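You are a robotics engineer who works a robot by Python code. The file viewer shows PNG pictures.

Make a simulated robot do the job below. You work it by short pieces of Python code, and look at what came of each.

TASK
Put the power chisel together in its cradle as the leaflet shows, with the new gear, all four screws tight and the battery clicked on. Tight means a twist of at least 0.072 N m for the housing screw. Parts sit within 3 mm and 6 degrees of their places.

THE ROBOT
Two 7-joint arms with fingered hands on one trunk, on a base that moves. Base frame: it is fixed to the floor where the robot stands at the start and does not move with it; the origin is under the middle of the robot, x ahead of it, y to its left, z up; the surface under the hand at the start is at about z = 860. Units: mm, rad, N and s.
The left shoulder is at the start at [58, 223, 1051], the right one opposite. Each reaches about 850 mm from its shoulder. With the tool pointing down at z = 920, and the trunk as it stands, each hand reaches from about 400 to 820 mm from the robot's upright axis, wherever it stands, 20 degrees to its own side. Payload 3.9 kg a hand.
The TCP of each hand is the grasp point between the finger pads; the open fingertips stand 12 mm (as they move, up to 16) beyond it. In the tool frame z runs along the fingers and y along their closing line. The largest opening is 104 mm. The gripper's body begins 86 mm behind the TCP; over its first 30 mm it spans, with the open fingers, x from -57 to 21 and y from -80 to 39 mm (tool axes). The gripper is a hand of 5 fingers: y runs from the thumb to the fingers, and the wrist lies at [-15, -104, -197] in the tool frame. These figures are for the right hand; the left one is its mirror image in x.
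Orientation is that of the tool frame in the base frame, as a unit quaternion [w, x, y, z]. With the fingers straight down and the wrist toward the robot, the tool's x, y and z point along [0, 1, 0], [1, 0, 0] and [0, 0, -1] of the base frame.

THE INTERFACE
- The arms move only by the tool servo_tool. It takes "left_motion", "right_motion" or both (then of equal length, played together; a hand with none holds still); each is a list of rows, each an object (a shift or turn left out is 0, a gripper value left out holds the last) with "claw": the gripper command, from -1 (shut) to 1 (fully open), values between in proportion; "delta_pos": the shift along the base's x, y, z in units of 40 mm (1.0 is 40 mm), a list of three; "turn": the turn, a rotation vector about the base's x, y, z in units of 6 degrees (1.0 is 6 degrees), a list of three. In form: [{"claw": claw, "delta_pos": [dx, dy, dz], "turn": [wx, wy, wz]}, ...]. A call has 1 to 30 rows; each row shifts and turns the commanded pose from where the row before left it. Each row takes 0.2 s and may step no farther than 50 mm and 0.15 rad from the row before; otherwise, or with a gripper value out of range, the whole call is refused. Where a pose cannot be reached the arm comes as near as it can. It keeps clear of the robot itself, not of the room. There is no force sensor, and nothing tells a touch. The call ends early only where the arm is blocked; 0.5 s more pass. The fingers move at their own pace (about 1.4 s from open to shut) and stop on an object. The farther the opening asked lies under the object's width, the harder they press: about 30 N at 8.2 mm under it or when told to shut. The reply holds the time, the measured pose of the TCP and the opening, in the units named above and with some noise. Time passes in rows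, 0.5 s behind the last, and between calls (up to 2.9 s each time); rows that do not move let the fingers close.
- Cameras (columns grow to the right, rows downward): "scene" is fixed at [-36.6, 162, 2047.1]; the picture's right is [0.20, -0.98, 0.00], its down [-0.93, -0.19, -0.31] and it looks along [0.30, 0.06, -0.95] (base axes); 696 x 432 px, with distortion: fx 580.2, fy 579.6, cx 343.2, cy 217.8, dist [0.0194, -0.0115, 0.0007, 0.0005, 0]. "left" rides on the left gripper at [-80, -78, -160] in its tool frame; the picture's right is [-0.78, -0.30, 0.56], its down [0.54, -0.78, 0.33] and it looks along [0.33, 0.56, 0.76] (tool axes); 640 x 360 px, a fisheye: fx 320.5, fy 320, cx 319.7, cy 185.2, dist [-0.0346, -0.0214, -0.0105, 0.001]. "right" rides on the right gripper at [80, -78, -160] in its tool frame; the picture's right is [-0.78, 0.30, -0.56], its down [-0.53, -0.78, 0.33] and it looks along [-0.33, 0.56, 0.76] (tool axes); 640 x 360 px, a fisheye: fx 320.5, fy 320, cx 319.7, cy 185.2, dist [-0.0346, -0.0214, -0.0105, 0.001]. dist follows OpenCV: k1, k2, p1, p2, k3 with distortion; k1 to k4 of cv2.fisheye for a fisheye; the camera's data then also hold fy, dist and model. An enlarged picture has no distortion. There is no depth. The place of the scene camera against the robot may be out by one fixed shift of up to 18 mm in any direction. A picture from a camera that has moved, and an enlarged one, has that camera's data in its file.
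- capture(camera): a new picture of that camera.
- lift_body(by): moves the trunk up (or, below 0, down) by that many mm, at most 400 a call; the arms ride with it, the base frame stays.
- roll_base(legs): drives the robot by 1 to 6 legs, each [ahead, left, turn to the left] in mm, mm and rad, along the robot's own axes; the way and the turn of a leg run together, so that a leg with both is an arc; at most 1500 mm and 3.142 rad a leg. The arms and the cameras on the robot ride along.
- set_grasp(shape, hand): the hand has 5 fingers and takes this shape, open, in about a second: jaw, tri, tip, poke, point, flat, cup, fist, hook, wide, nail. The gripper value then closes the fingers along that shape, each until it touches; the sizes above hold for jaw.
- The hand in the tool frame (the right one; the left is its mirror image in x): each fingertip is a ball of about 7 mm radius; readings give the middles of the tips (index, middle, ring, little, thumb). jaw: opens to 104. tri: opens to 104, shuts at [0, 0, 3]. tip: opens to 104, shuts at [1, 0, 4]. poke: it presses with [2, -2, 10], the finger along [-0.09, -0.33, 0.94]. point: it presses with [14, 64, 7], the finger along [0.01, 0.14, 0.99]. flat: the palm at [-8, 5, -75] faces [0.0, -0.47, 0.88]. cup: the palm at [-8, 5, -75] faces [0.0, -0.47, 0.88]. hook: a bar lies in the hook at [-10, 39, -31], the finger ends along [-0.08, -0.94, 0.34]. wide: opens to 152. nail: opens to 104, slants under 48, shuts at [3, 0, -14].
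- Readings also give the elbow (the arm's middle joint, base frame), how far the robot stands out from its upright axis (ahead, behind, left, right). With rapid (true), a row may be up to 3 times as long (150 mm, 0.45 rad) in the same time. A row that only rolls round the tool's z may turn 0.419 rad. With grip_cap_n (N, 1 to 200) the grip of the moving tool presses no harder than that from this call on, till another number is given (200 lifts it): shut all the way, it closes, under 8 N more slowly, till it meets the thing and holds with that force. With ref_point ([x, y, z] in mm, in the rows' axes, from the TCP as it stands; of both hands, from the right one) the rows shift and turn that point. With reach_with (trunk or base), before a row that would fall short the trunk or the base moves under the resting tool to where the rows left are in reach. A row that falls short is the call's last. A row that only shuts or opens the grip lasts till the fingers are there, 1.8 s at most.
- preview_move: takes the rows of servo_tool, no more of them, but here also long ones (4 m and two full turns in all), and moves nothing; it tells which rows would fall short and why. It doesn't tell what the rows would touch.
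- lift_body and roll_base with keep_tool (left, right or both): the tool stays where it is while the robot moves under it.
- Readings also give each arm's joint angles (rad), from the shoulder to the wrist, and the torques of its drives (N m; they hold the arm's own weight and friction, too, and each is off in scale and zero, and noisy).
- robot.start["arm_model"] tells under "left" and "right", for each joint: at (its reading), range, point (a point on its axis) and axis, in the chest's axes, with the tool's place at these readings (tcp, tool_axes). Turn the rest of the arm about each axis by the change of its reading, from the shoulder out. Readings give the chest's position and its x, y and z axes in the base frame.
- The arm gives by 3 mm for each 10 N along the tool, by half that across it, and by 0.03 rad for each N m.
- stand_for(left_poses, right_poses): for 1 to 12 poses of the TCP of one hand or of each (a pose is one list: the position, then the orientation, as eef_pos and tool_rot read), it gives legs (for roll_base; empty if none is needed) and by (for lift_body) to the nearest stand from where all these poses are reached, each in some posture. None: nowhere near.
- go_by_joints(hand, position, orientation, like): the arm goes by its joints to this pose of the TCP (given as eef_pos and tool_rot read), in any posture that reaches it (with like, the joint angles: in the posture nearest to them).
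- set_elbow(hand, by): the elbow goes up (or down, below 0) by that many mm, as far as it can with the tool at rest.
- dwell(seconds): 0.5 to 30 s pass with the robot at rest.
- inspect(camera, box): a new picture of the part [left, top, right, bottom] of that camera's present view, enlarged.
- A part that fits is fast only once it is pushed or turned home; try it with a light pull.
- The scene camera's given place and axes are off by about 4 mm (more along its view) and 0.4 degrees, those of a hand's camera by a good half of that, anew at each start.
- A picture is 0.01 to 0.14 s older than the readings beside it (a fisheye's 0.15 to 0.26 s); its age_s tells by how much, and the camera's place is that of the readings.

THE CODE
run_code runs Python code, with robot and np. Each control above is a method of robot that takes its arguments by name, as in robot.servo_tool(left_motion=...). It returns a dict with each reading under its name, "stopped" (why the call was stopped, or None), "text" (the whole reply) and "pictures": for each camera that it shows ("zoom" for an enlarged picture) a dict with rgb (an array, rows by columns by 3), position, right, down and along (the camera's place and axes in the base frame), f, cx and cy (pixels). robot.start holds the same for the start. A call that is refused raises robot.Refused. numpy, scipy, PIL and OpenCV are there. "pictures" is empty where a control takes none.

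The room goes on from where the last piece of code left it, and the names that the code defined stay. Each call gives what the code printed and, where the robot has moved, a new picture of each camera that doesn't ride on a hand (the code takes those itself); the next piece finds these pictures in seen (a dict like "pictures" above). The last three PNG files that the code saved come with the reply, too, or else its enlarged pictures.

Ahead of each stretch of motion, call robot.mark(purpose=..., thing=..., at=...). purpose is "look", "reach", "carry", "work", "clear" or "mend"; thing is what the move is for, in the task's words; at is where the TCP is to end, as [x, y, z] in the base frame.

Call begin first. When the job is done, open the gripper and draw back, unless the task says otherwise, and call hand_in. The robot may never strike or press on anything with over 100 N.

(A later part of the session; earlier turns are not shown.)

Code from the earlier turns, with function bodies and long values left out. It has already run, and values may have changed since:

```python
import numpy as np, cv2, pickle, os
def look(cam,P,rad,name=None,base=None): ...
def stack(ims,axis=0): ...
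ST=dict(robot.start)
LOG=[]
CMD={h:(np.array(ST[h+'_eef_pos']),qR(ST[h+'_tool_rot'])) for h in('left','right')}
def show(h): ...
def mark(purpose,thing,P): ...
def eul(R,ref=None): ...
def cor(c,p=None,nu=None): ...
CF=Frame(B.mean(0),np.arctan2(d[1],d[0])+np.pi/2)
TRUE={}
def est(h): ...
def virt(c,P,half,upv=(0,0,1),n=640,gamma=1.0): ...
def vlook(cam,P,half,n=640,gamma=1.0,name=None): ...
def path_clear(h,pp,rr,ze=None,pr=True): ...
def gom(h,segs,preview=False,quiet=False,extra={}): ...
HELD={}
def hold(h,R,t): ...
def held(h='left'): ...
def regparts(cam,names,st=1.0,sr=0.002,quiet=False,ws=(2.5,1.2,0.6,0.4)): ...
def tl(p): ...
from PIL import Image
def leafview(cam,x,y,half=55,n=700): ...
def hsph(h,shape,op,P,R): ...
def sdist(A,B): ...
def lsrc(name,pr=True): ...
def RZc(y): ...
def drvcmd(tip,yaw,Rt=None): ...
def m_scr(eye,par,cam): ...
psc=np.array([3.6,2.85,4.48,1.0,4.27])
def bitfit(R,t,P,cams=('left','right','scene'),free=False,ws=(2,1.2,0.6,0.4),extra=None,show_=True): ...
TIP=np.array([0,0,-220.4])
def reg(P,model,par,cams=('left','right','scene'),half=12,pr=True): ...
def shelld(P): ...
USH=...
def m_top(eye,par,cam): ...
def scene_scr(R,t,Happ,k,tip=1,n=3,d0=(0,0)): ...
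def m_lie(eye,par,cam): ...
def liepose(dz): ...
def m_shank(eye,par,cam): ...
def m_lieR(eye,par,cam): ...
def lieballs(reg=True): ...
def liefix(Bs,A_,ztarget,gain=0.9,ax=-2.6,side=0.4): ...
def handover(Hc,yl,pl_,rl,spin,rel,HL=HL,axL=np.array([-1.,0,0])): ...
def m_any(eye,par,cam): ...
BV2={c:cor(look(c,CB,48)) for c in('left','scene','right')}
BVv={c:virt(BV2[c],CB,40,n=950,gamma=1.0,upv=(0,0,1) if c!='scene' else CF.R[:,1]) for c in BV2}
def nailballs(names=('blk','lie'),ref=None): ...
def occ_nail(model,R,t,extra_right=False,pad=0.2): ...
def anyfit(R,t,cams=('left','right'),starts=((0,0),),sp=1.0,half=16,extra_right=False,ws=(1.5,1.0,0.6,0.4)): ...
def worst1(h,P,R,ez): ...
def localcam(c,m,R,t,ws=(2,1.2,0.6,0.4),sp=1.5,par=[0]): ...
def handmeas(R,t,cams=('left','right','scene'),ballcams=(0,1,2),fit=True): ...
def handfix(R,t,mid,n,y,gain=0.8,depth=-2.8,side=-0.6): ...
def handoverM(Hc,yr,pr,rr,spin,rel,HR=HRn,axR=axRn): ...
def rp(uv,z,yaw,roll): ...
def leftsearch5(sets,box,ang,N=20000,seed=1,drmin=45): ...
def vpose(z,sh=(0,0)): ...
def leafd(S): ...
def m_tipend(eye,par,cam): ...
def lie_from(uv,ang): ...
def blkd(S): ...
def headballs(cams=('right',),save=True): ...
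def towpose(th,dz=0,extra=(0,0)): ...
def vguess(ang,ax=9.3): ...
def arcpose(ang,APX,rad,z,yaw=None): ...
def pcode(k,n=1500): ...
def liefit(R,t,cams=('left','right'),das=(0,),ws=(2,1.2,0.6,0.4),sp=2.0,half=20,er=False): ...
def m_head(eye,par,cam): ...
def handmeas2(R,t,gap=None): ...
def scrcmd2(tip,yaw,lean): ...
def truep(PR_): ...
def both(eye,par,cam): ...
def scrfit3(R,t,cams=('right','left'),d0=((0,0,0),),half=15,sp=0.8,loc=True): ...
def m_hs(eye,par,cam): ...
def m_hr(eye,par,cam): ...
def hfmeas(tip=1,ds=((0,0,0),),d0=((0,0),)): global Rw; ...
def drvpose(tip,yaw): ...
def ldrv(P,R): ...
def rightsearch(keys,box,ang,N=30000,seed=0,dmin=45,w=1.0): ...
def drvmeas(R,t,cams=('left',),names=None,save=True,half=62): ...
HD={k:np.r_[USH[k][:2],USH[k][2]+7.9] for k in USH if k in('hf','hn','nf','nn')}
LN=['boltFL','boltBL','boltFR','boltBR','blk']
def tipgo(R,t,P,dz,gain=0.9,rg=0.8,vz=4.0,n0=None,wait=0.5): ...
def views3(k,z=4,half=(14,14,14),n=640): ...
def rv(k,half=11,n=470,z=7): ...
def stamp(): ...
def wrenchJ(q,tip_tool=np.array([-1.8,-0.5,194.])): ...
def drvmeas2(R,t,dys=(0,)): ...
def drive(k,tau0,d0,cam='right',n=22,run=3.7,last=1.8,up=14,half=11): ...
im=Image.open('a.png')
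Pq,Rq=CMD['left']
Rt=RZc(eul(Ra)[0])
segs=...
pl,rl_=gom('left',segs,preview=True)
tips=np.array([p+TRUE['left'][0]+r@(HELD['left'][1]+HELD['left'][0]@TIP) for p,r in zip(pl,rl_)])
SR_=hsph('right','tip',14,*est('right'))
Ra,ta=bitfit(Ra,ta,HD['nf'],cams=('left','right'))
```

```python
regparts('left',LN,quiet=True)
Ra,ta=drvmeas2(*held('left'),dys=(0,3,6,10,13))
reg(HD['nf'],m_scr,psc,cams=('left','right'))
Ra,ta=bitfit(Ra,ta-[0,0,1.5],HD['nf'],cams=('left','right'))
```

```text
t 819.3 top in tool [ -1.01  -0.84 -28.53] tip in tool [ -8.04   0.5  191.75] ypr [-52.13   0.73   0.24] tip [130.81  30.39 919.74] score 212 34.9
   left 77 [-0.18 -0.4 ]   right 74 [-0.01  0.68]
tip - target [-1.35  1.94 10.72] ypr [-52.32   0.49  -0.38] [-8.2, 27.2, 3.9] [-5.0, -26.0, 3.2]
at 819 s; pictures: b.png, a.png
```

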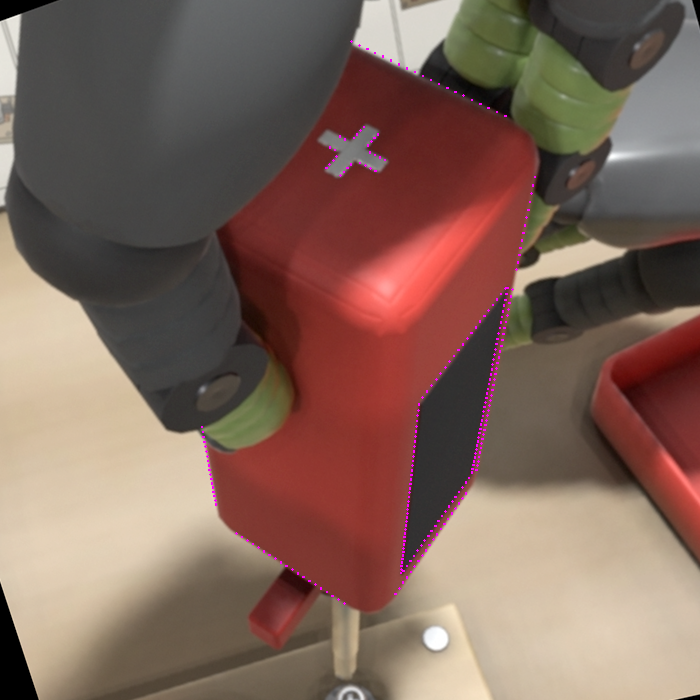

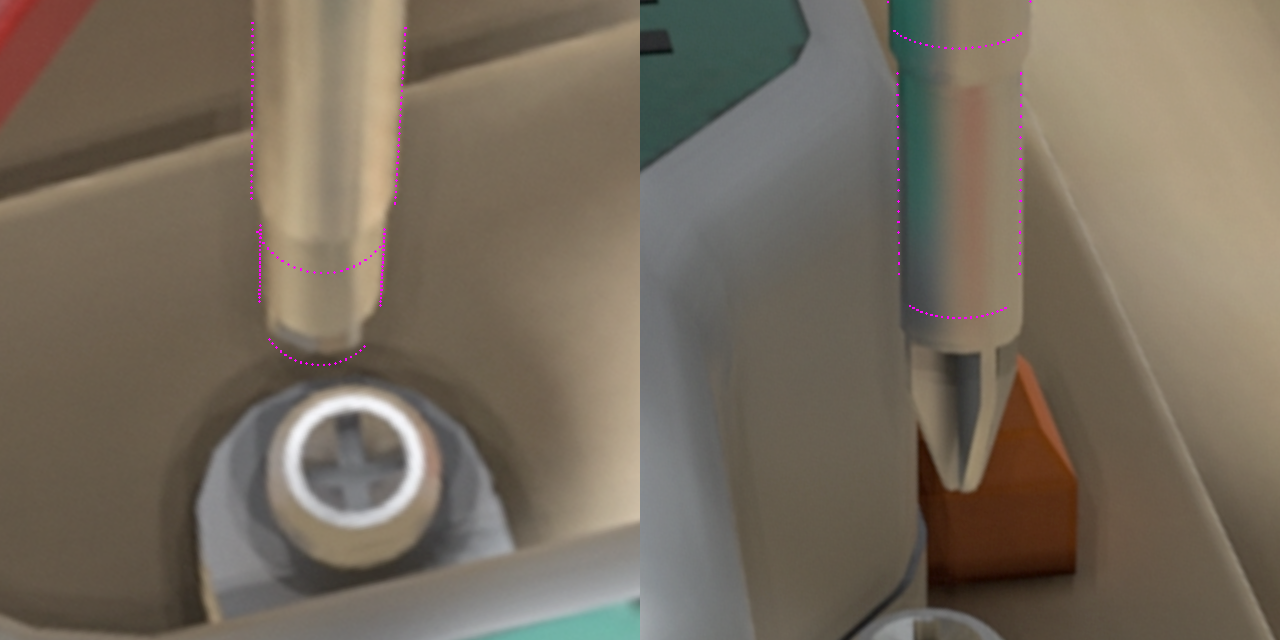

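```python
mark('reach','housing screw',CMD['left'][0]+CF.R@[1.2,-1.7,-11])
Ra,ta=tipgo(Ra,ta,HD['nf'],6.5,gain=0.9,wait=0)
Ra,ta=drvmeas2(Ra,ta,dys=(0,2,-2))
reg(HD['nf'],m_scr,psc,cams=('left','right'))
Ra,ta=bitfit(Ra,ta,HD['nf'],cams=('left','right'))
show('left')
```

```text
t 820.3 top in tool [ -0.64  -1.26 -28.67] tip in tool [-12.19   1.91 191.4 ] ypr [-53.    -0.9    0.74] tip [135.42  25.6  911.99] score 213 35.7
   left 65 [-0.14 -0.2 ]   right 66 [0.64 1.01]
tip - target [ 3.84 -1.5   2.98] ypr [-53.17  -0.8    0.71] [-9.1, 25.7, 3.9] [-5.0, -26.0, 3.2]
left t 820.3 uvz [ 129.91   27.31 1100.7 ] yaw -65.14 err [-2.85 -3.27 -2.02] [-0.2  -0.02 -0.23] open 35.7 tri stopped None
   q [ 1.73  0.14 -1.6   1.66  1.41 -0.97  0.46] tau [16.24  1.65  7.35 -1.37 -0.4   0.84 -0.03] elbow [-272.  -51. 1306.]
   tips [[-9.1, 25.7, 3.9], [8.6, 23.2, 4.1], [24.6, -3.8, -66.1], [37.0, -4.7, -69.7], [-5.0, -26.0, 3.2]]
at 820 s; pictures: scene, b.png, a.png
```

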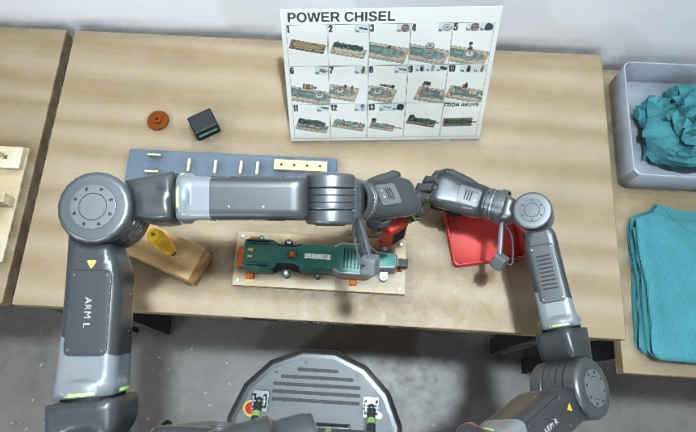

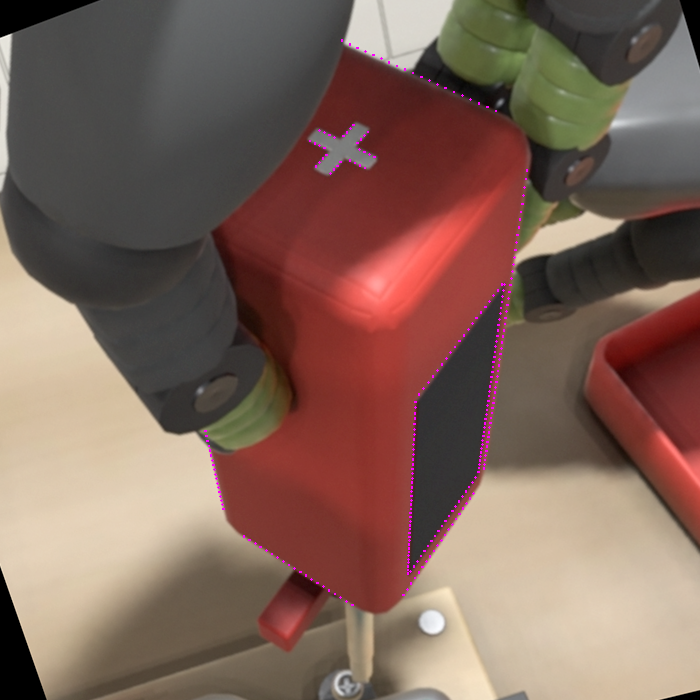

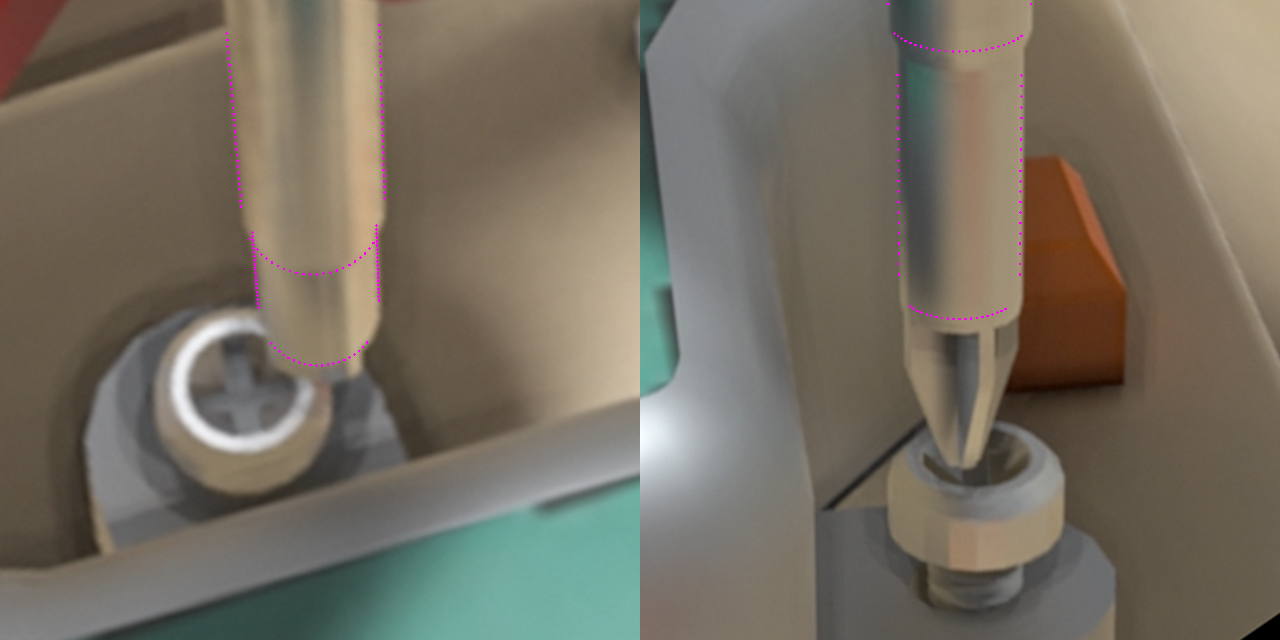

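```python
regparts('left',LN,quiet=True)
Ra,ta=drvmeas2(Ra,ta,dys=(0,2,-2))
reg(HD['nf'],m_scr,psc,cams=('left','right'))
Ra,ta=bitfit(Ra,ta,HD['nf'],cams=('left','right'))
print(ST['left_fingertips'],ST['left_opening'])
```

```text
t 820.3 top in tool [ -0.76  -1.41 -28.84] tip in tool [-12.17   1.9  191.24] ypr [-53.02  -0.86   0.79] tip [135.43  25.65 911.99] score 216 35.7
   left 64 [-0.21 -0.29]   right 67 [0.92 1.06]
tip - target [ 3.84 -1.51  2.97] ypr [-53.18  -0.79   0.7 ] [-9.1, 25.7, 3.9] [-5.0, -26.0, 3.2]
[[-9.1, 25.7, 3.9], [8.6, 23.2, 4.1], [24.6, -3.8, -66.1], [37.0, -4.7, -69.7], [-5.0, -26.0, 3.2]] 35.7
at 820 s; pictures: b.png, a.png
```

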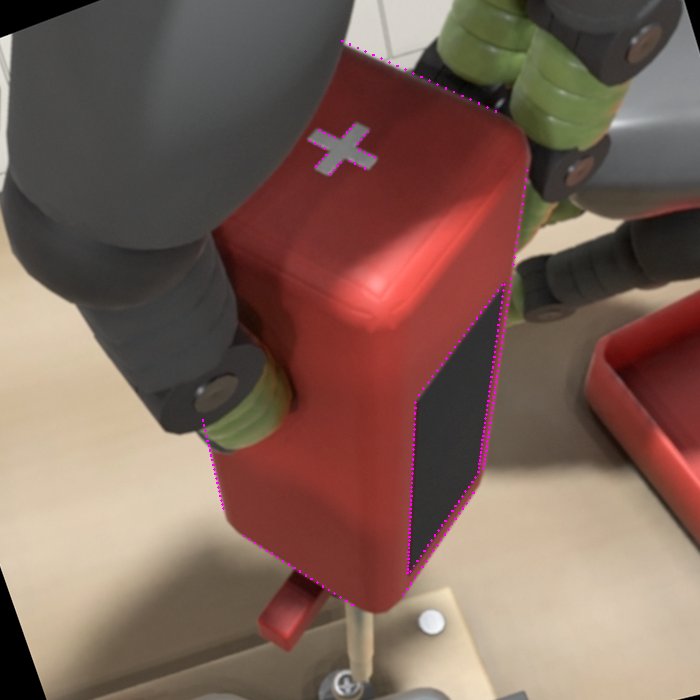

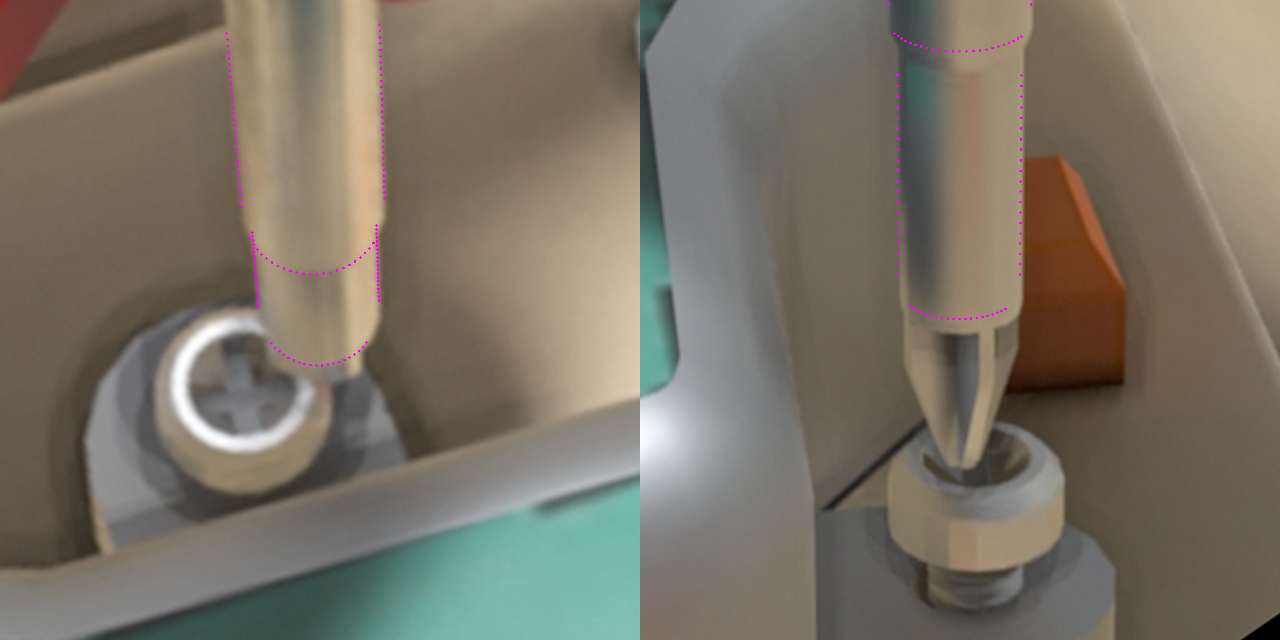

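```python
Ra,ta=tipgo(Ra,ta,HD['nf'],0,gain=0.75,rg=0,n0=3,wait=0)
Ra,ta=drvmeas2(Ra,ta,dys=(0,2,-2))
reg(HD['nf'],m_scr,psc,cams=('left','right'))
Ra,ta=bitfit(Ra,ta,HD['nf'],cams=('left','right'))
show('left')
```

```text
t 821.1 top in tool [ -0.88  -1.45 -28.88] tip in tool [-11.55   1.87 191.24] ypr [-52.97  -0.77   0.88] tip [133.48  27.37 910.49] score 217 35.7
   left 53 [-0.66 -0.52]   right 66 [0.38 0.95]
tip - target [ 1.82 -0.1   1.95] ypr [-53.06  -0.77   0.67] [-9.1, 25.7, 3.9] [-5.0, -26.0, 3.2]
left t 821.1 uvz [ 127.33   28.39 1102.8 ] yaw -65.00 err [-2.55 -3.32  0.08] [-0.1   0.11 -0.08] open 35.7 tri stopped None
   q [ 1.73  0.15 -1.6   1.66  1.41 -0.97  0.46] tau [17.05  1.59  7.85 -1.05 -0.37  0.78  0.05] elbow [-275.  -52. 1304.]
   tips [[-9.1, 25.7, 3.9], [8.6, 23.2, 4.1], [24.6, -3.8, -66.1], [37.0, -4.7, -69.7], [-5.0, -26.0, 3.2]]
at 821 s; pictures: scene, b.png, a.png
```

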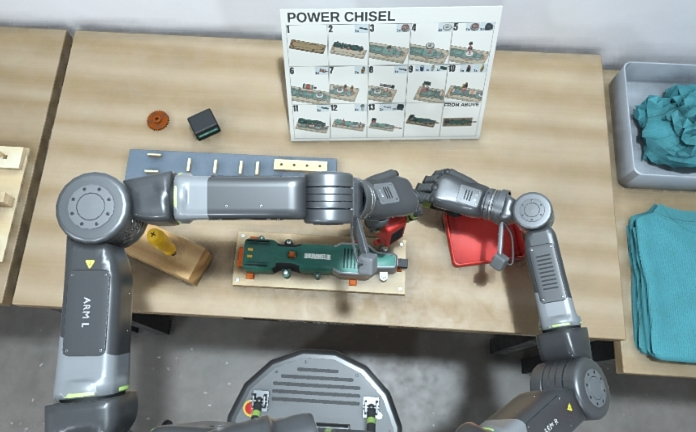

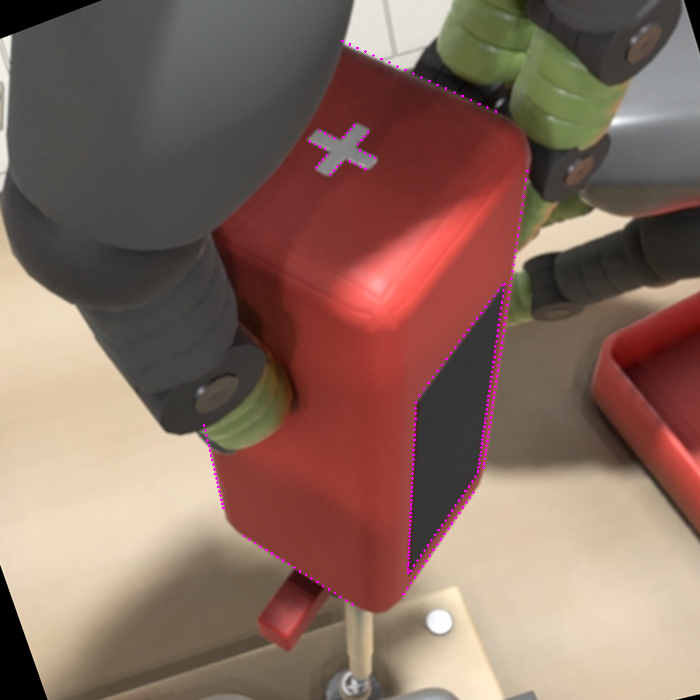

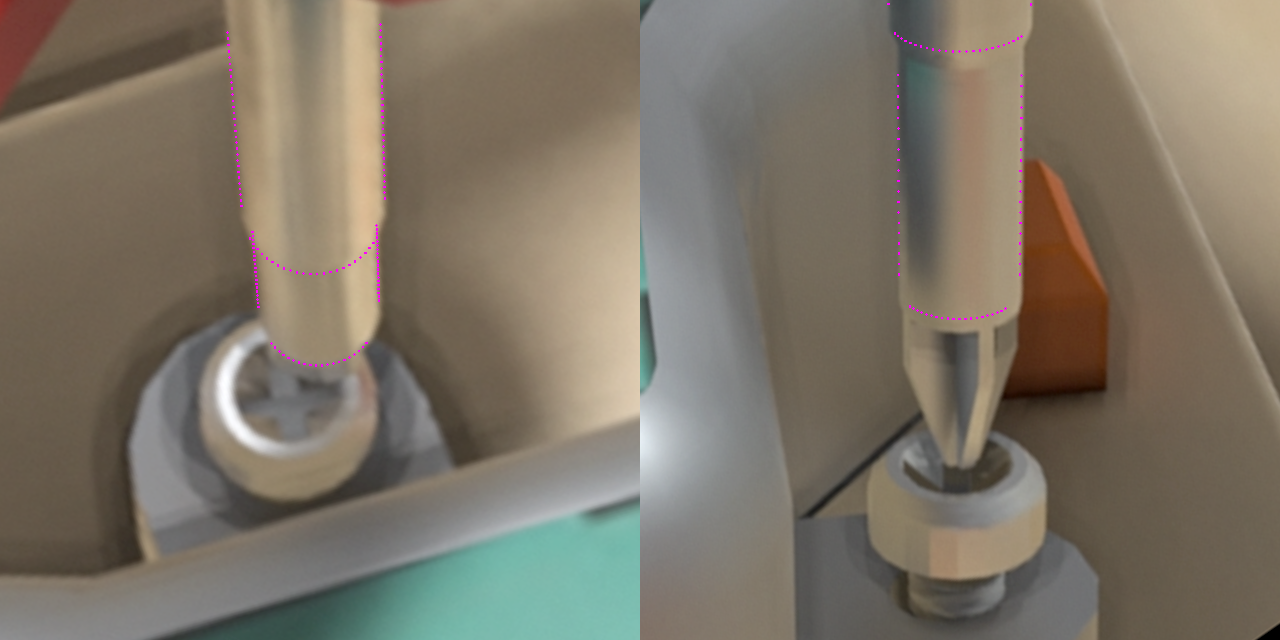

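```python
mark('work','housing screw',CMD['left'][0]+CF.R@[-1.6,0,-13])
Ra,ta=tipgo(Ra,ta,HD['nf'],4.2,gain=0.95,rg=0,n0=2,vz=2.1,wait=0)
show('left')
Ra,ta=drvmeas2(Ra,ta,dys=(0,2,-2))
Ra,ta=bitfit(Ra,ta,HD['nf'],cams=('left','right'),show_=False)
views3('nf',9).save('a.png')
for L_ in LOG[-5:]: print(round(L_['time'],1),L_['left_joint torques'])
```

```text
left t 822.2 uvz [ 126.24   28.54 1096.5 ] yaw -65.00 err [-1.91 -3.27 -2.02] [ 0.03  0.01 -0.09] open 35.7 tri stopped None
   q [ 1.72  0.15 -1.6   1.67  1.4  -0.96  0.46] tau [15.42  0.71  6.74 -1.27 -0.41  0.76  0.03] elbow [-274.  -50. 1302.]
   tips [[-9.1, 25.7, 3.9], [8.6, 23.2, 4.1], [24.6, -3.8, -66.1], [37.0, -4.7, -69.7], [-5.0, -26.0, 3.2]]
   t 822.2 top in tool [ -0.8   -1.37 -28.81] tip in tool [-11.86   1.85 191.29] ypr [-52.97  -0.78   0.83] tip [131.18  26.46 908.57] score 217 35.7
tip - target [-0.26 -0.61 -1.05] ypr [-53.07  -0.76   0.69] [-9.1, 25.7, 3.9] [-5.0, -26.0, 3.2]
817.3 [14.98, 1.29, 7.2, -1.78, -0.45, 0.73, -0.04]
819.3 [16.52, 1.9, 7.4, -0.94, -0.49, 0.89, 0.03]
820.3 [16.24, 1.65, 7.35, -1.37, -0.4, 0.84, -0.03]
821.1 [17.05, 1.59, 7.85, -1.05, -0.37, 0.78, 0.05]
822.2 [15.42, 0.71, 6.74, -1.27, -0.41, 0.76, 0.03]
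at 822 s; pictures: scene, b.png, a.png
```

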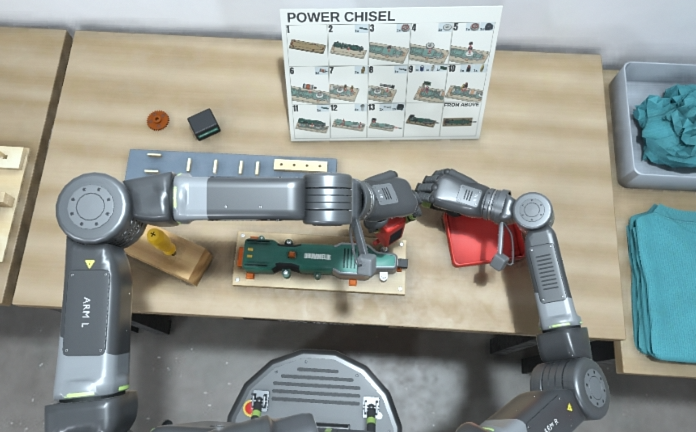

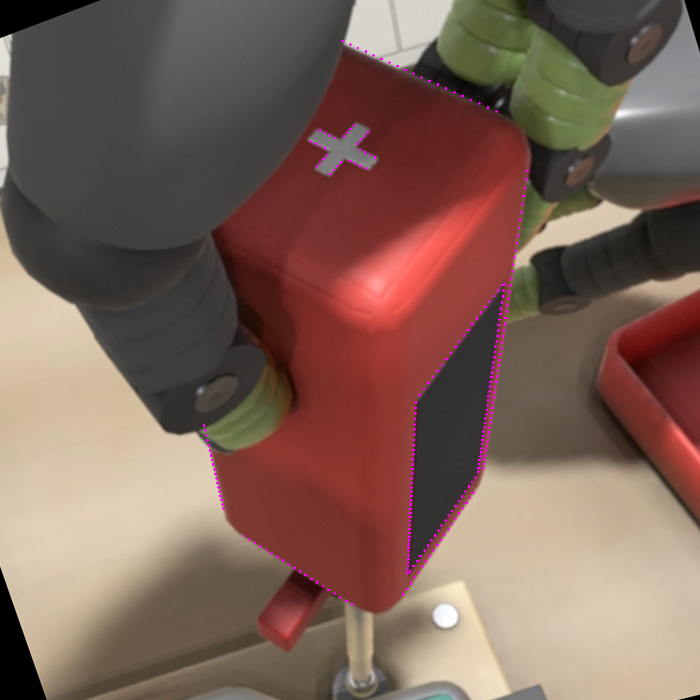

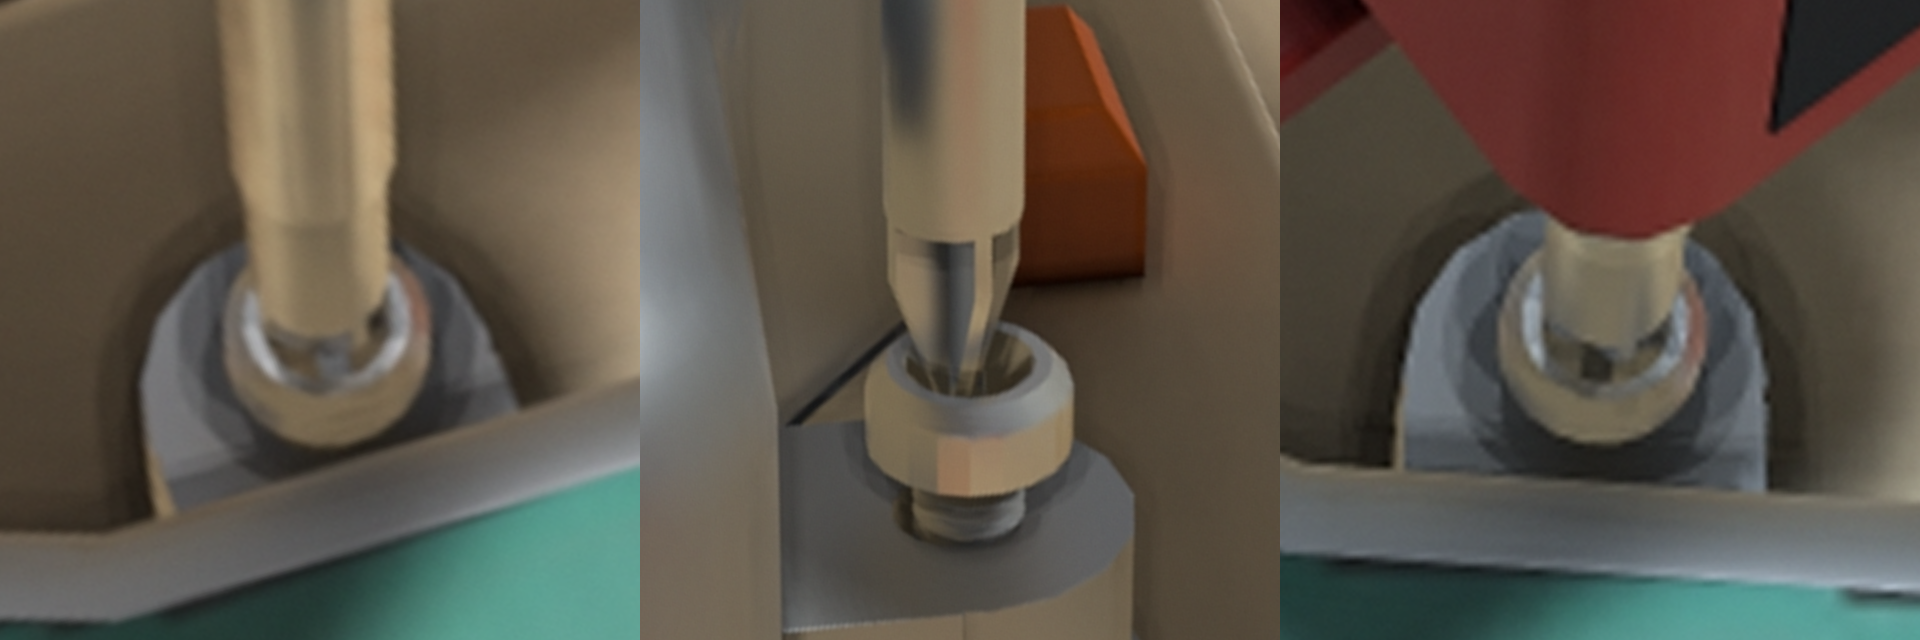

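```python
tau0=np.mean([L_['left_joint torques'] for L_ in LOG[-4:]],0); print(tau0)
drive('nf',tau0,5.3,n=24)
regparts('left',LN,quiet=True)
Ra,ta=drvmeas2(*held('left'),dys=(0,3,6,-4))
for L_ in LOG[-5:]: print(round(L_['time'],1),L_['left_joint torques'])
```

```text
[16.31  1.46  7.34 -1.16 -0.42  0.82  0.02]
   t 827.5 push 9.9 N twist 0.08 z 1092.5 thumb x -5.0
   t 828.4 push 9.3 N twist 0.19 z 1091.6 thumb x -7.2
   t 829.3 push 9.4 N twist 0.40 z 1091.4 thumb x -7.2
   t 830.4 push -1.5 N twist 0.09 z 1099.1 thumb x -2.8
   t 830.4 top in tool [ -0.18  -0.95 -29.57] tip in tool [ -8.37  -0.26 190.68] ypr [-55.82   0.06   0.18] tip [127.77  28.43 907.53] score 217 34.6
822.2 [15.42, 0.71, 6.74, -1.27, -0.41, 0.76, 0.03]
827.5 [12.25, 0.98, 3.17, -0.55, -0.12, -0.16, -0.12]
828.4 [13.1, -0.17, 3.08, -0.36, -0.08, -0.2, -0.19]
829.3 [13.0, 0.41, 2.99, -0.05, -0.1, -0.16, -0.37]
830.4 [17.1, 0.95, 7.71, -1.34, -0.33, 0.84, -0.03]
at 830 s; pictures: scene, a.png, b.png
```

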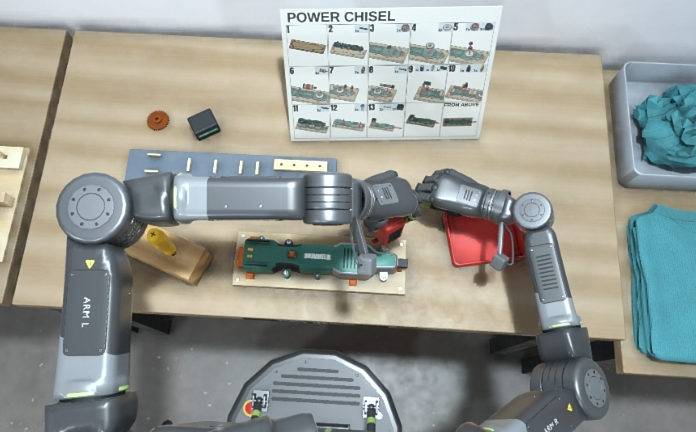

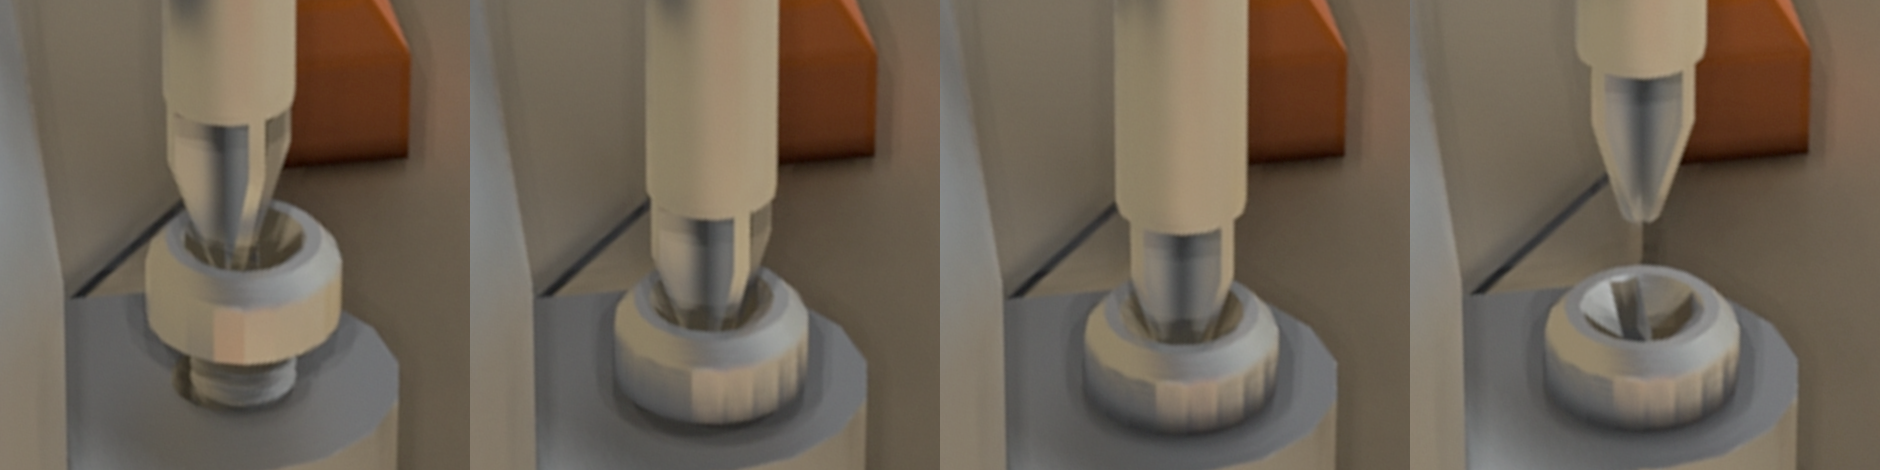

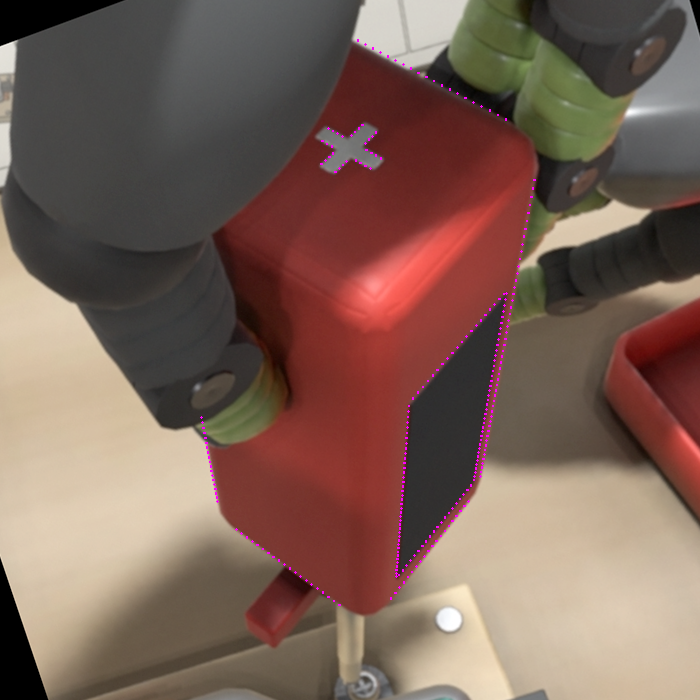

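```python
hold('left',Ra,ta)
for k in('nn','nf'):
    Z=vlook('right',USH[k]+[0,0,2],10,n=640); globals()['Z'+k]=Image.fromarray(Z['rgb'])
CHV={'right':cor(look('right',CF.w([172,-0.8,905]),20)),'scene':cor(look('scene',CF.w([172,-0.8,905]),30)),'left':cor(look('left',CF.w([172,-0.8,905]),30))}
stack([Znn,Znf,Image.fromarray(virt(CHV['right'],CF.w([175,-0.8,905]),18,n=640,gamma=0.6)['rgb'])],1).save('a.png')
_=lsrc('leafview')
```

```text
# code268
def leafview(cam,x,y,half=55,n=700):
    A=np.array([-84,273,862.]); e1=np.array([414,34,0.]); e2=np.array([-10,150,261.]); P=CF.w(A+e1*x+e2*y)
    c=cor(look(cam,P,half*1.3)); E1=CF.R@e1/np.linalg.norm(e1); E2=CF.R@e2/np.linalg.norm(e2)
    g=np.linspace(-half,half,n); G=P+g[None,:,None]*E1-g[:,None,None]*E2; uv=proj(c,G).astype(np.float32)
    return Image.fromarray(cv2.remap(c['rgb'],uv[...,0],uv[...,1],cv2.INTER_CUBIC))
at 830 s; pictures: a.png
```

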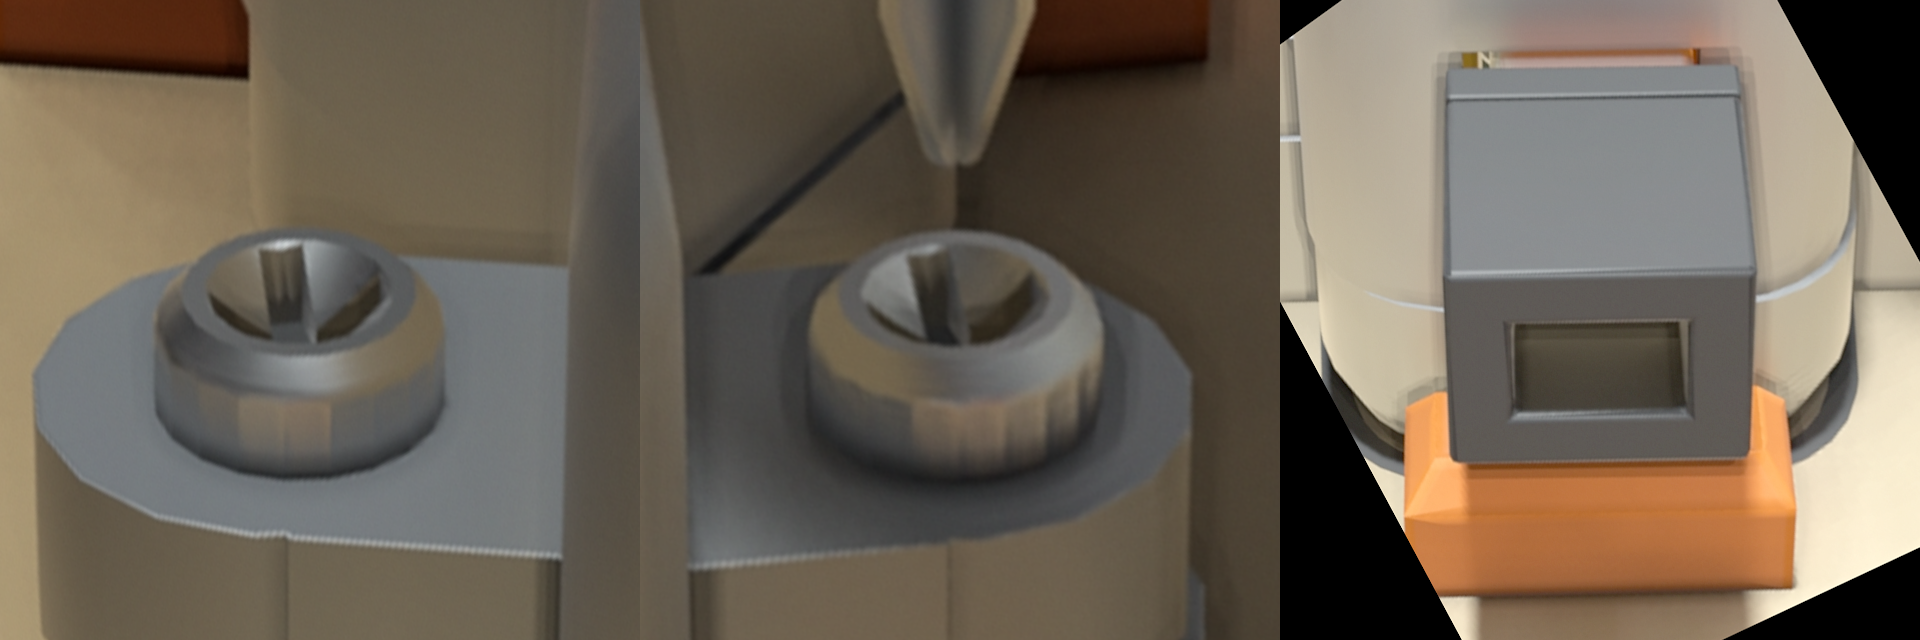

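```python
stack([leafview('scene',x,0.17,half=48,n=640) for x in(0.5,0.7,0.89)],1).save('a.png')
stack([Image.fromarray(vlook('scene',CF.w([-55,152,873]),48,n=900)['rgb']),Image.fromarray(vlook('scene',CF.w([-279,298,885]),55,n=900)['rgb'])],1).save('b.png')
print(BV2.keys(),BVv.keys() if isinstance(BVv,dict) else type(BVv))
stack([Image.fromarray(virt(BV2[k],CF.w([-56,152,873]),42,n=640,gamma=0.9)['rgb']) for k in BV2],1).save('c.png')
```

```text
dict_keys(['left', 'scene', 'right']) dict_keys(['left', 'scene', 'right'])
at 830 s; pictures: a.png, b.png, c.png
```

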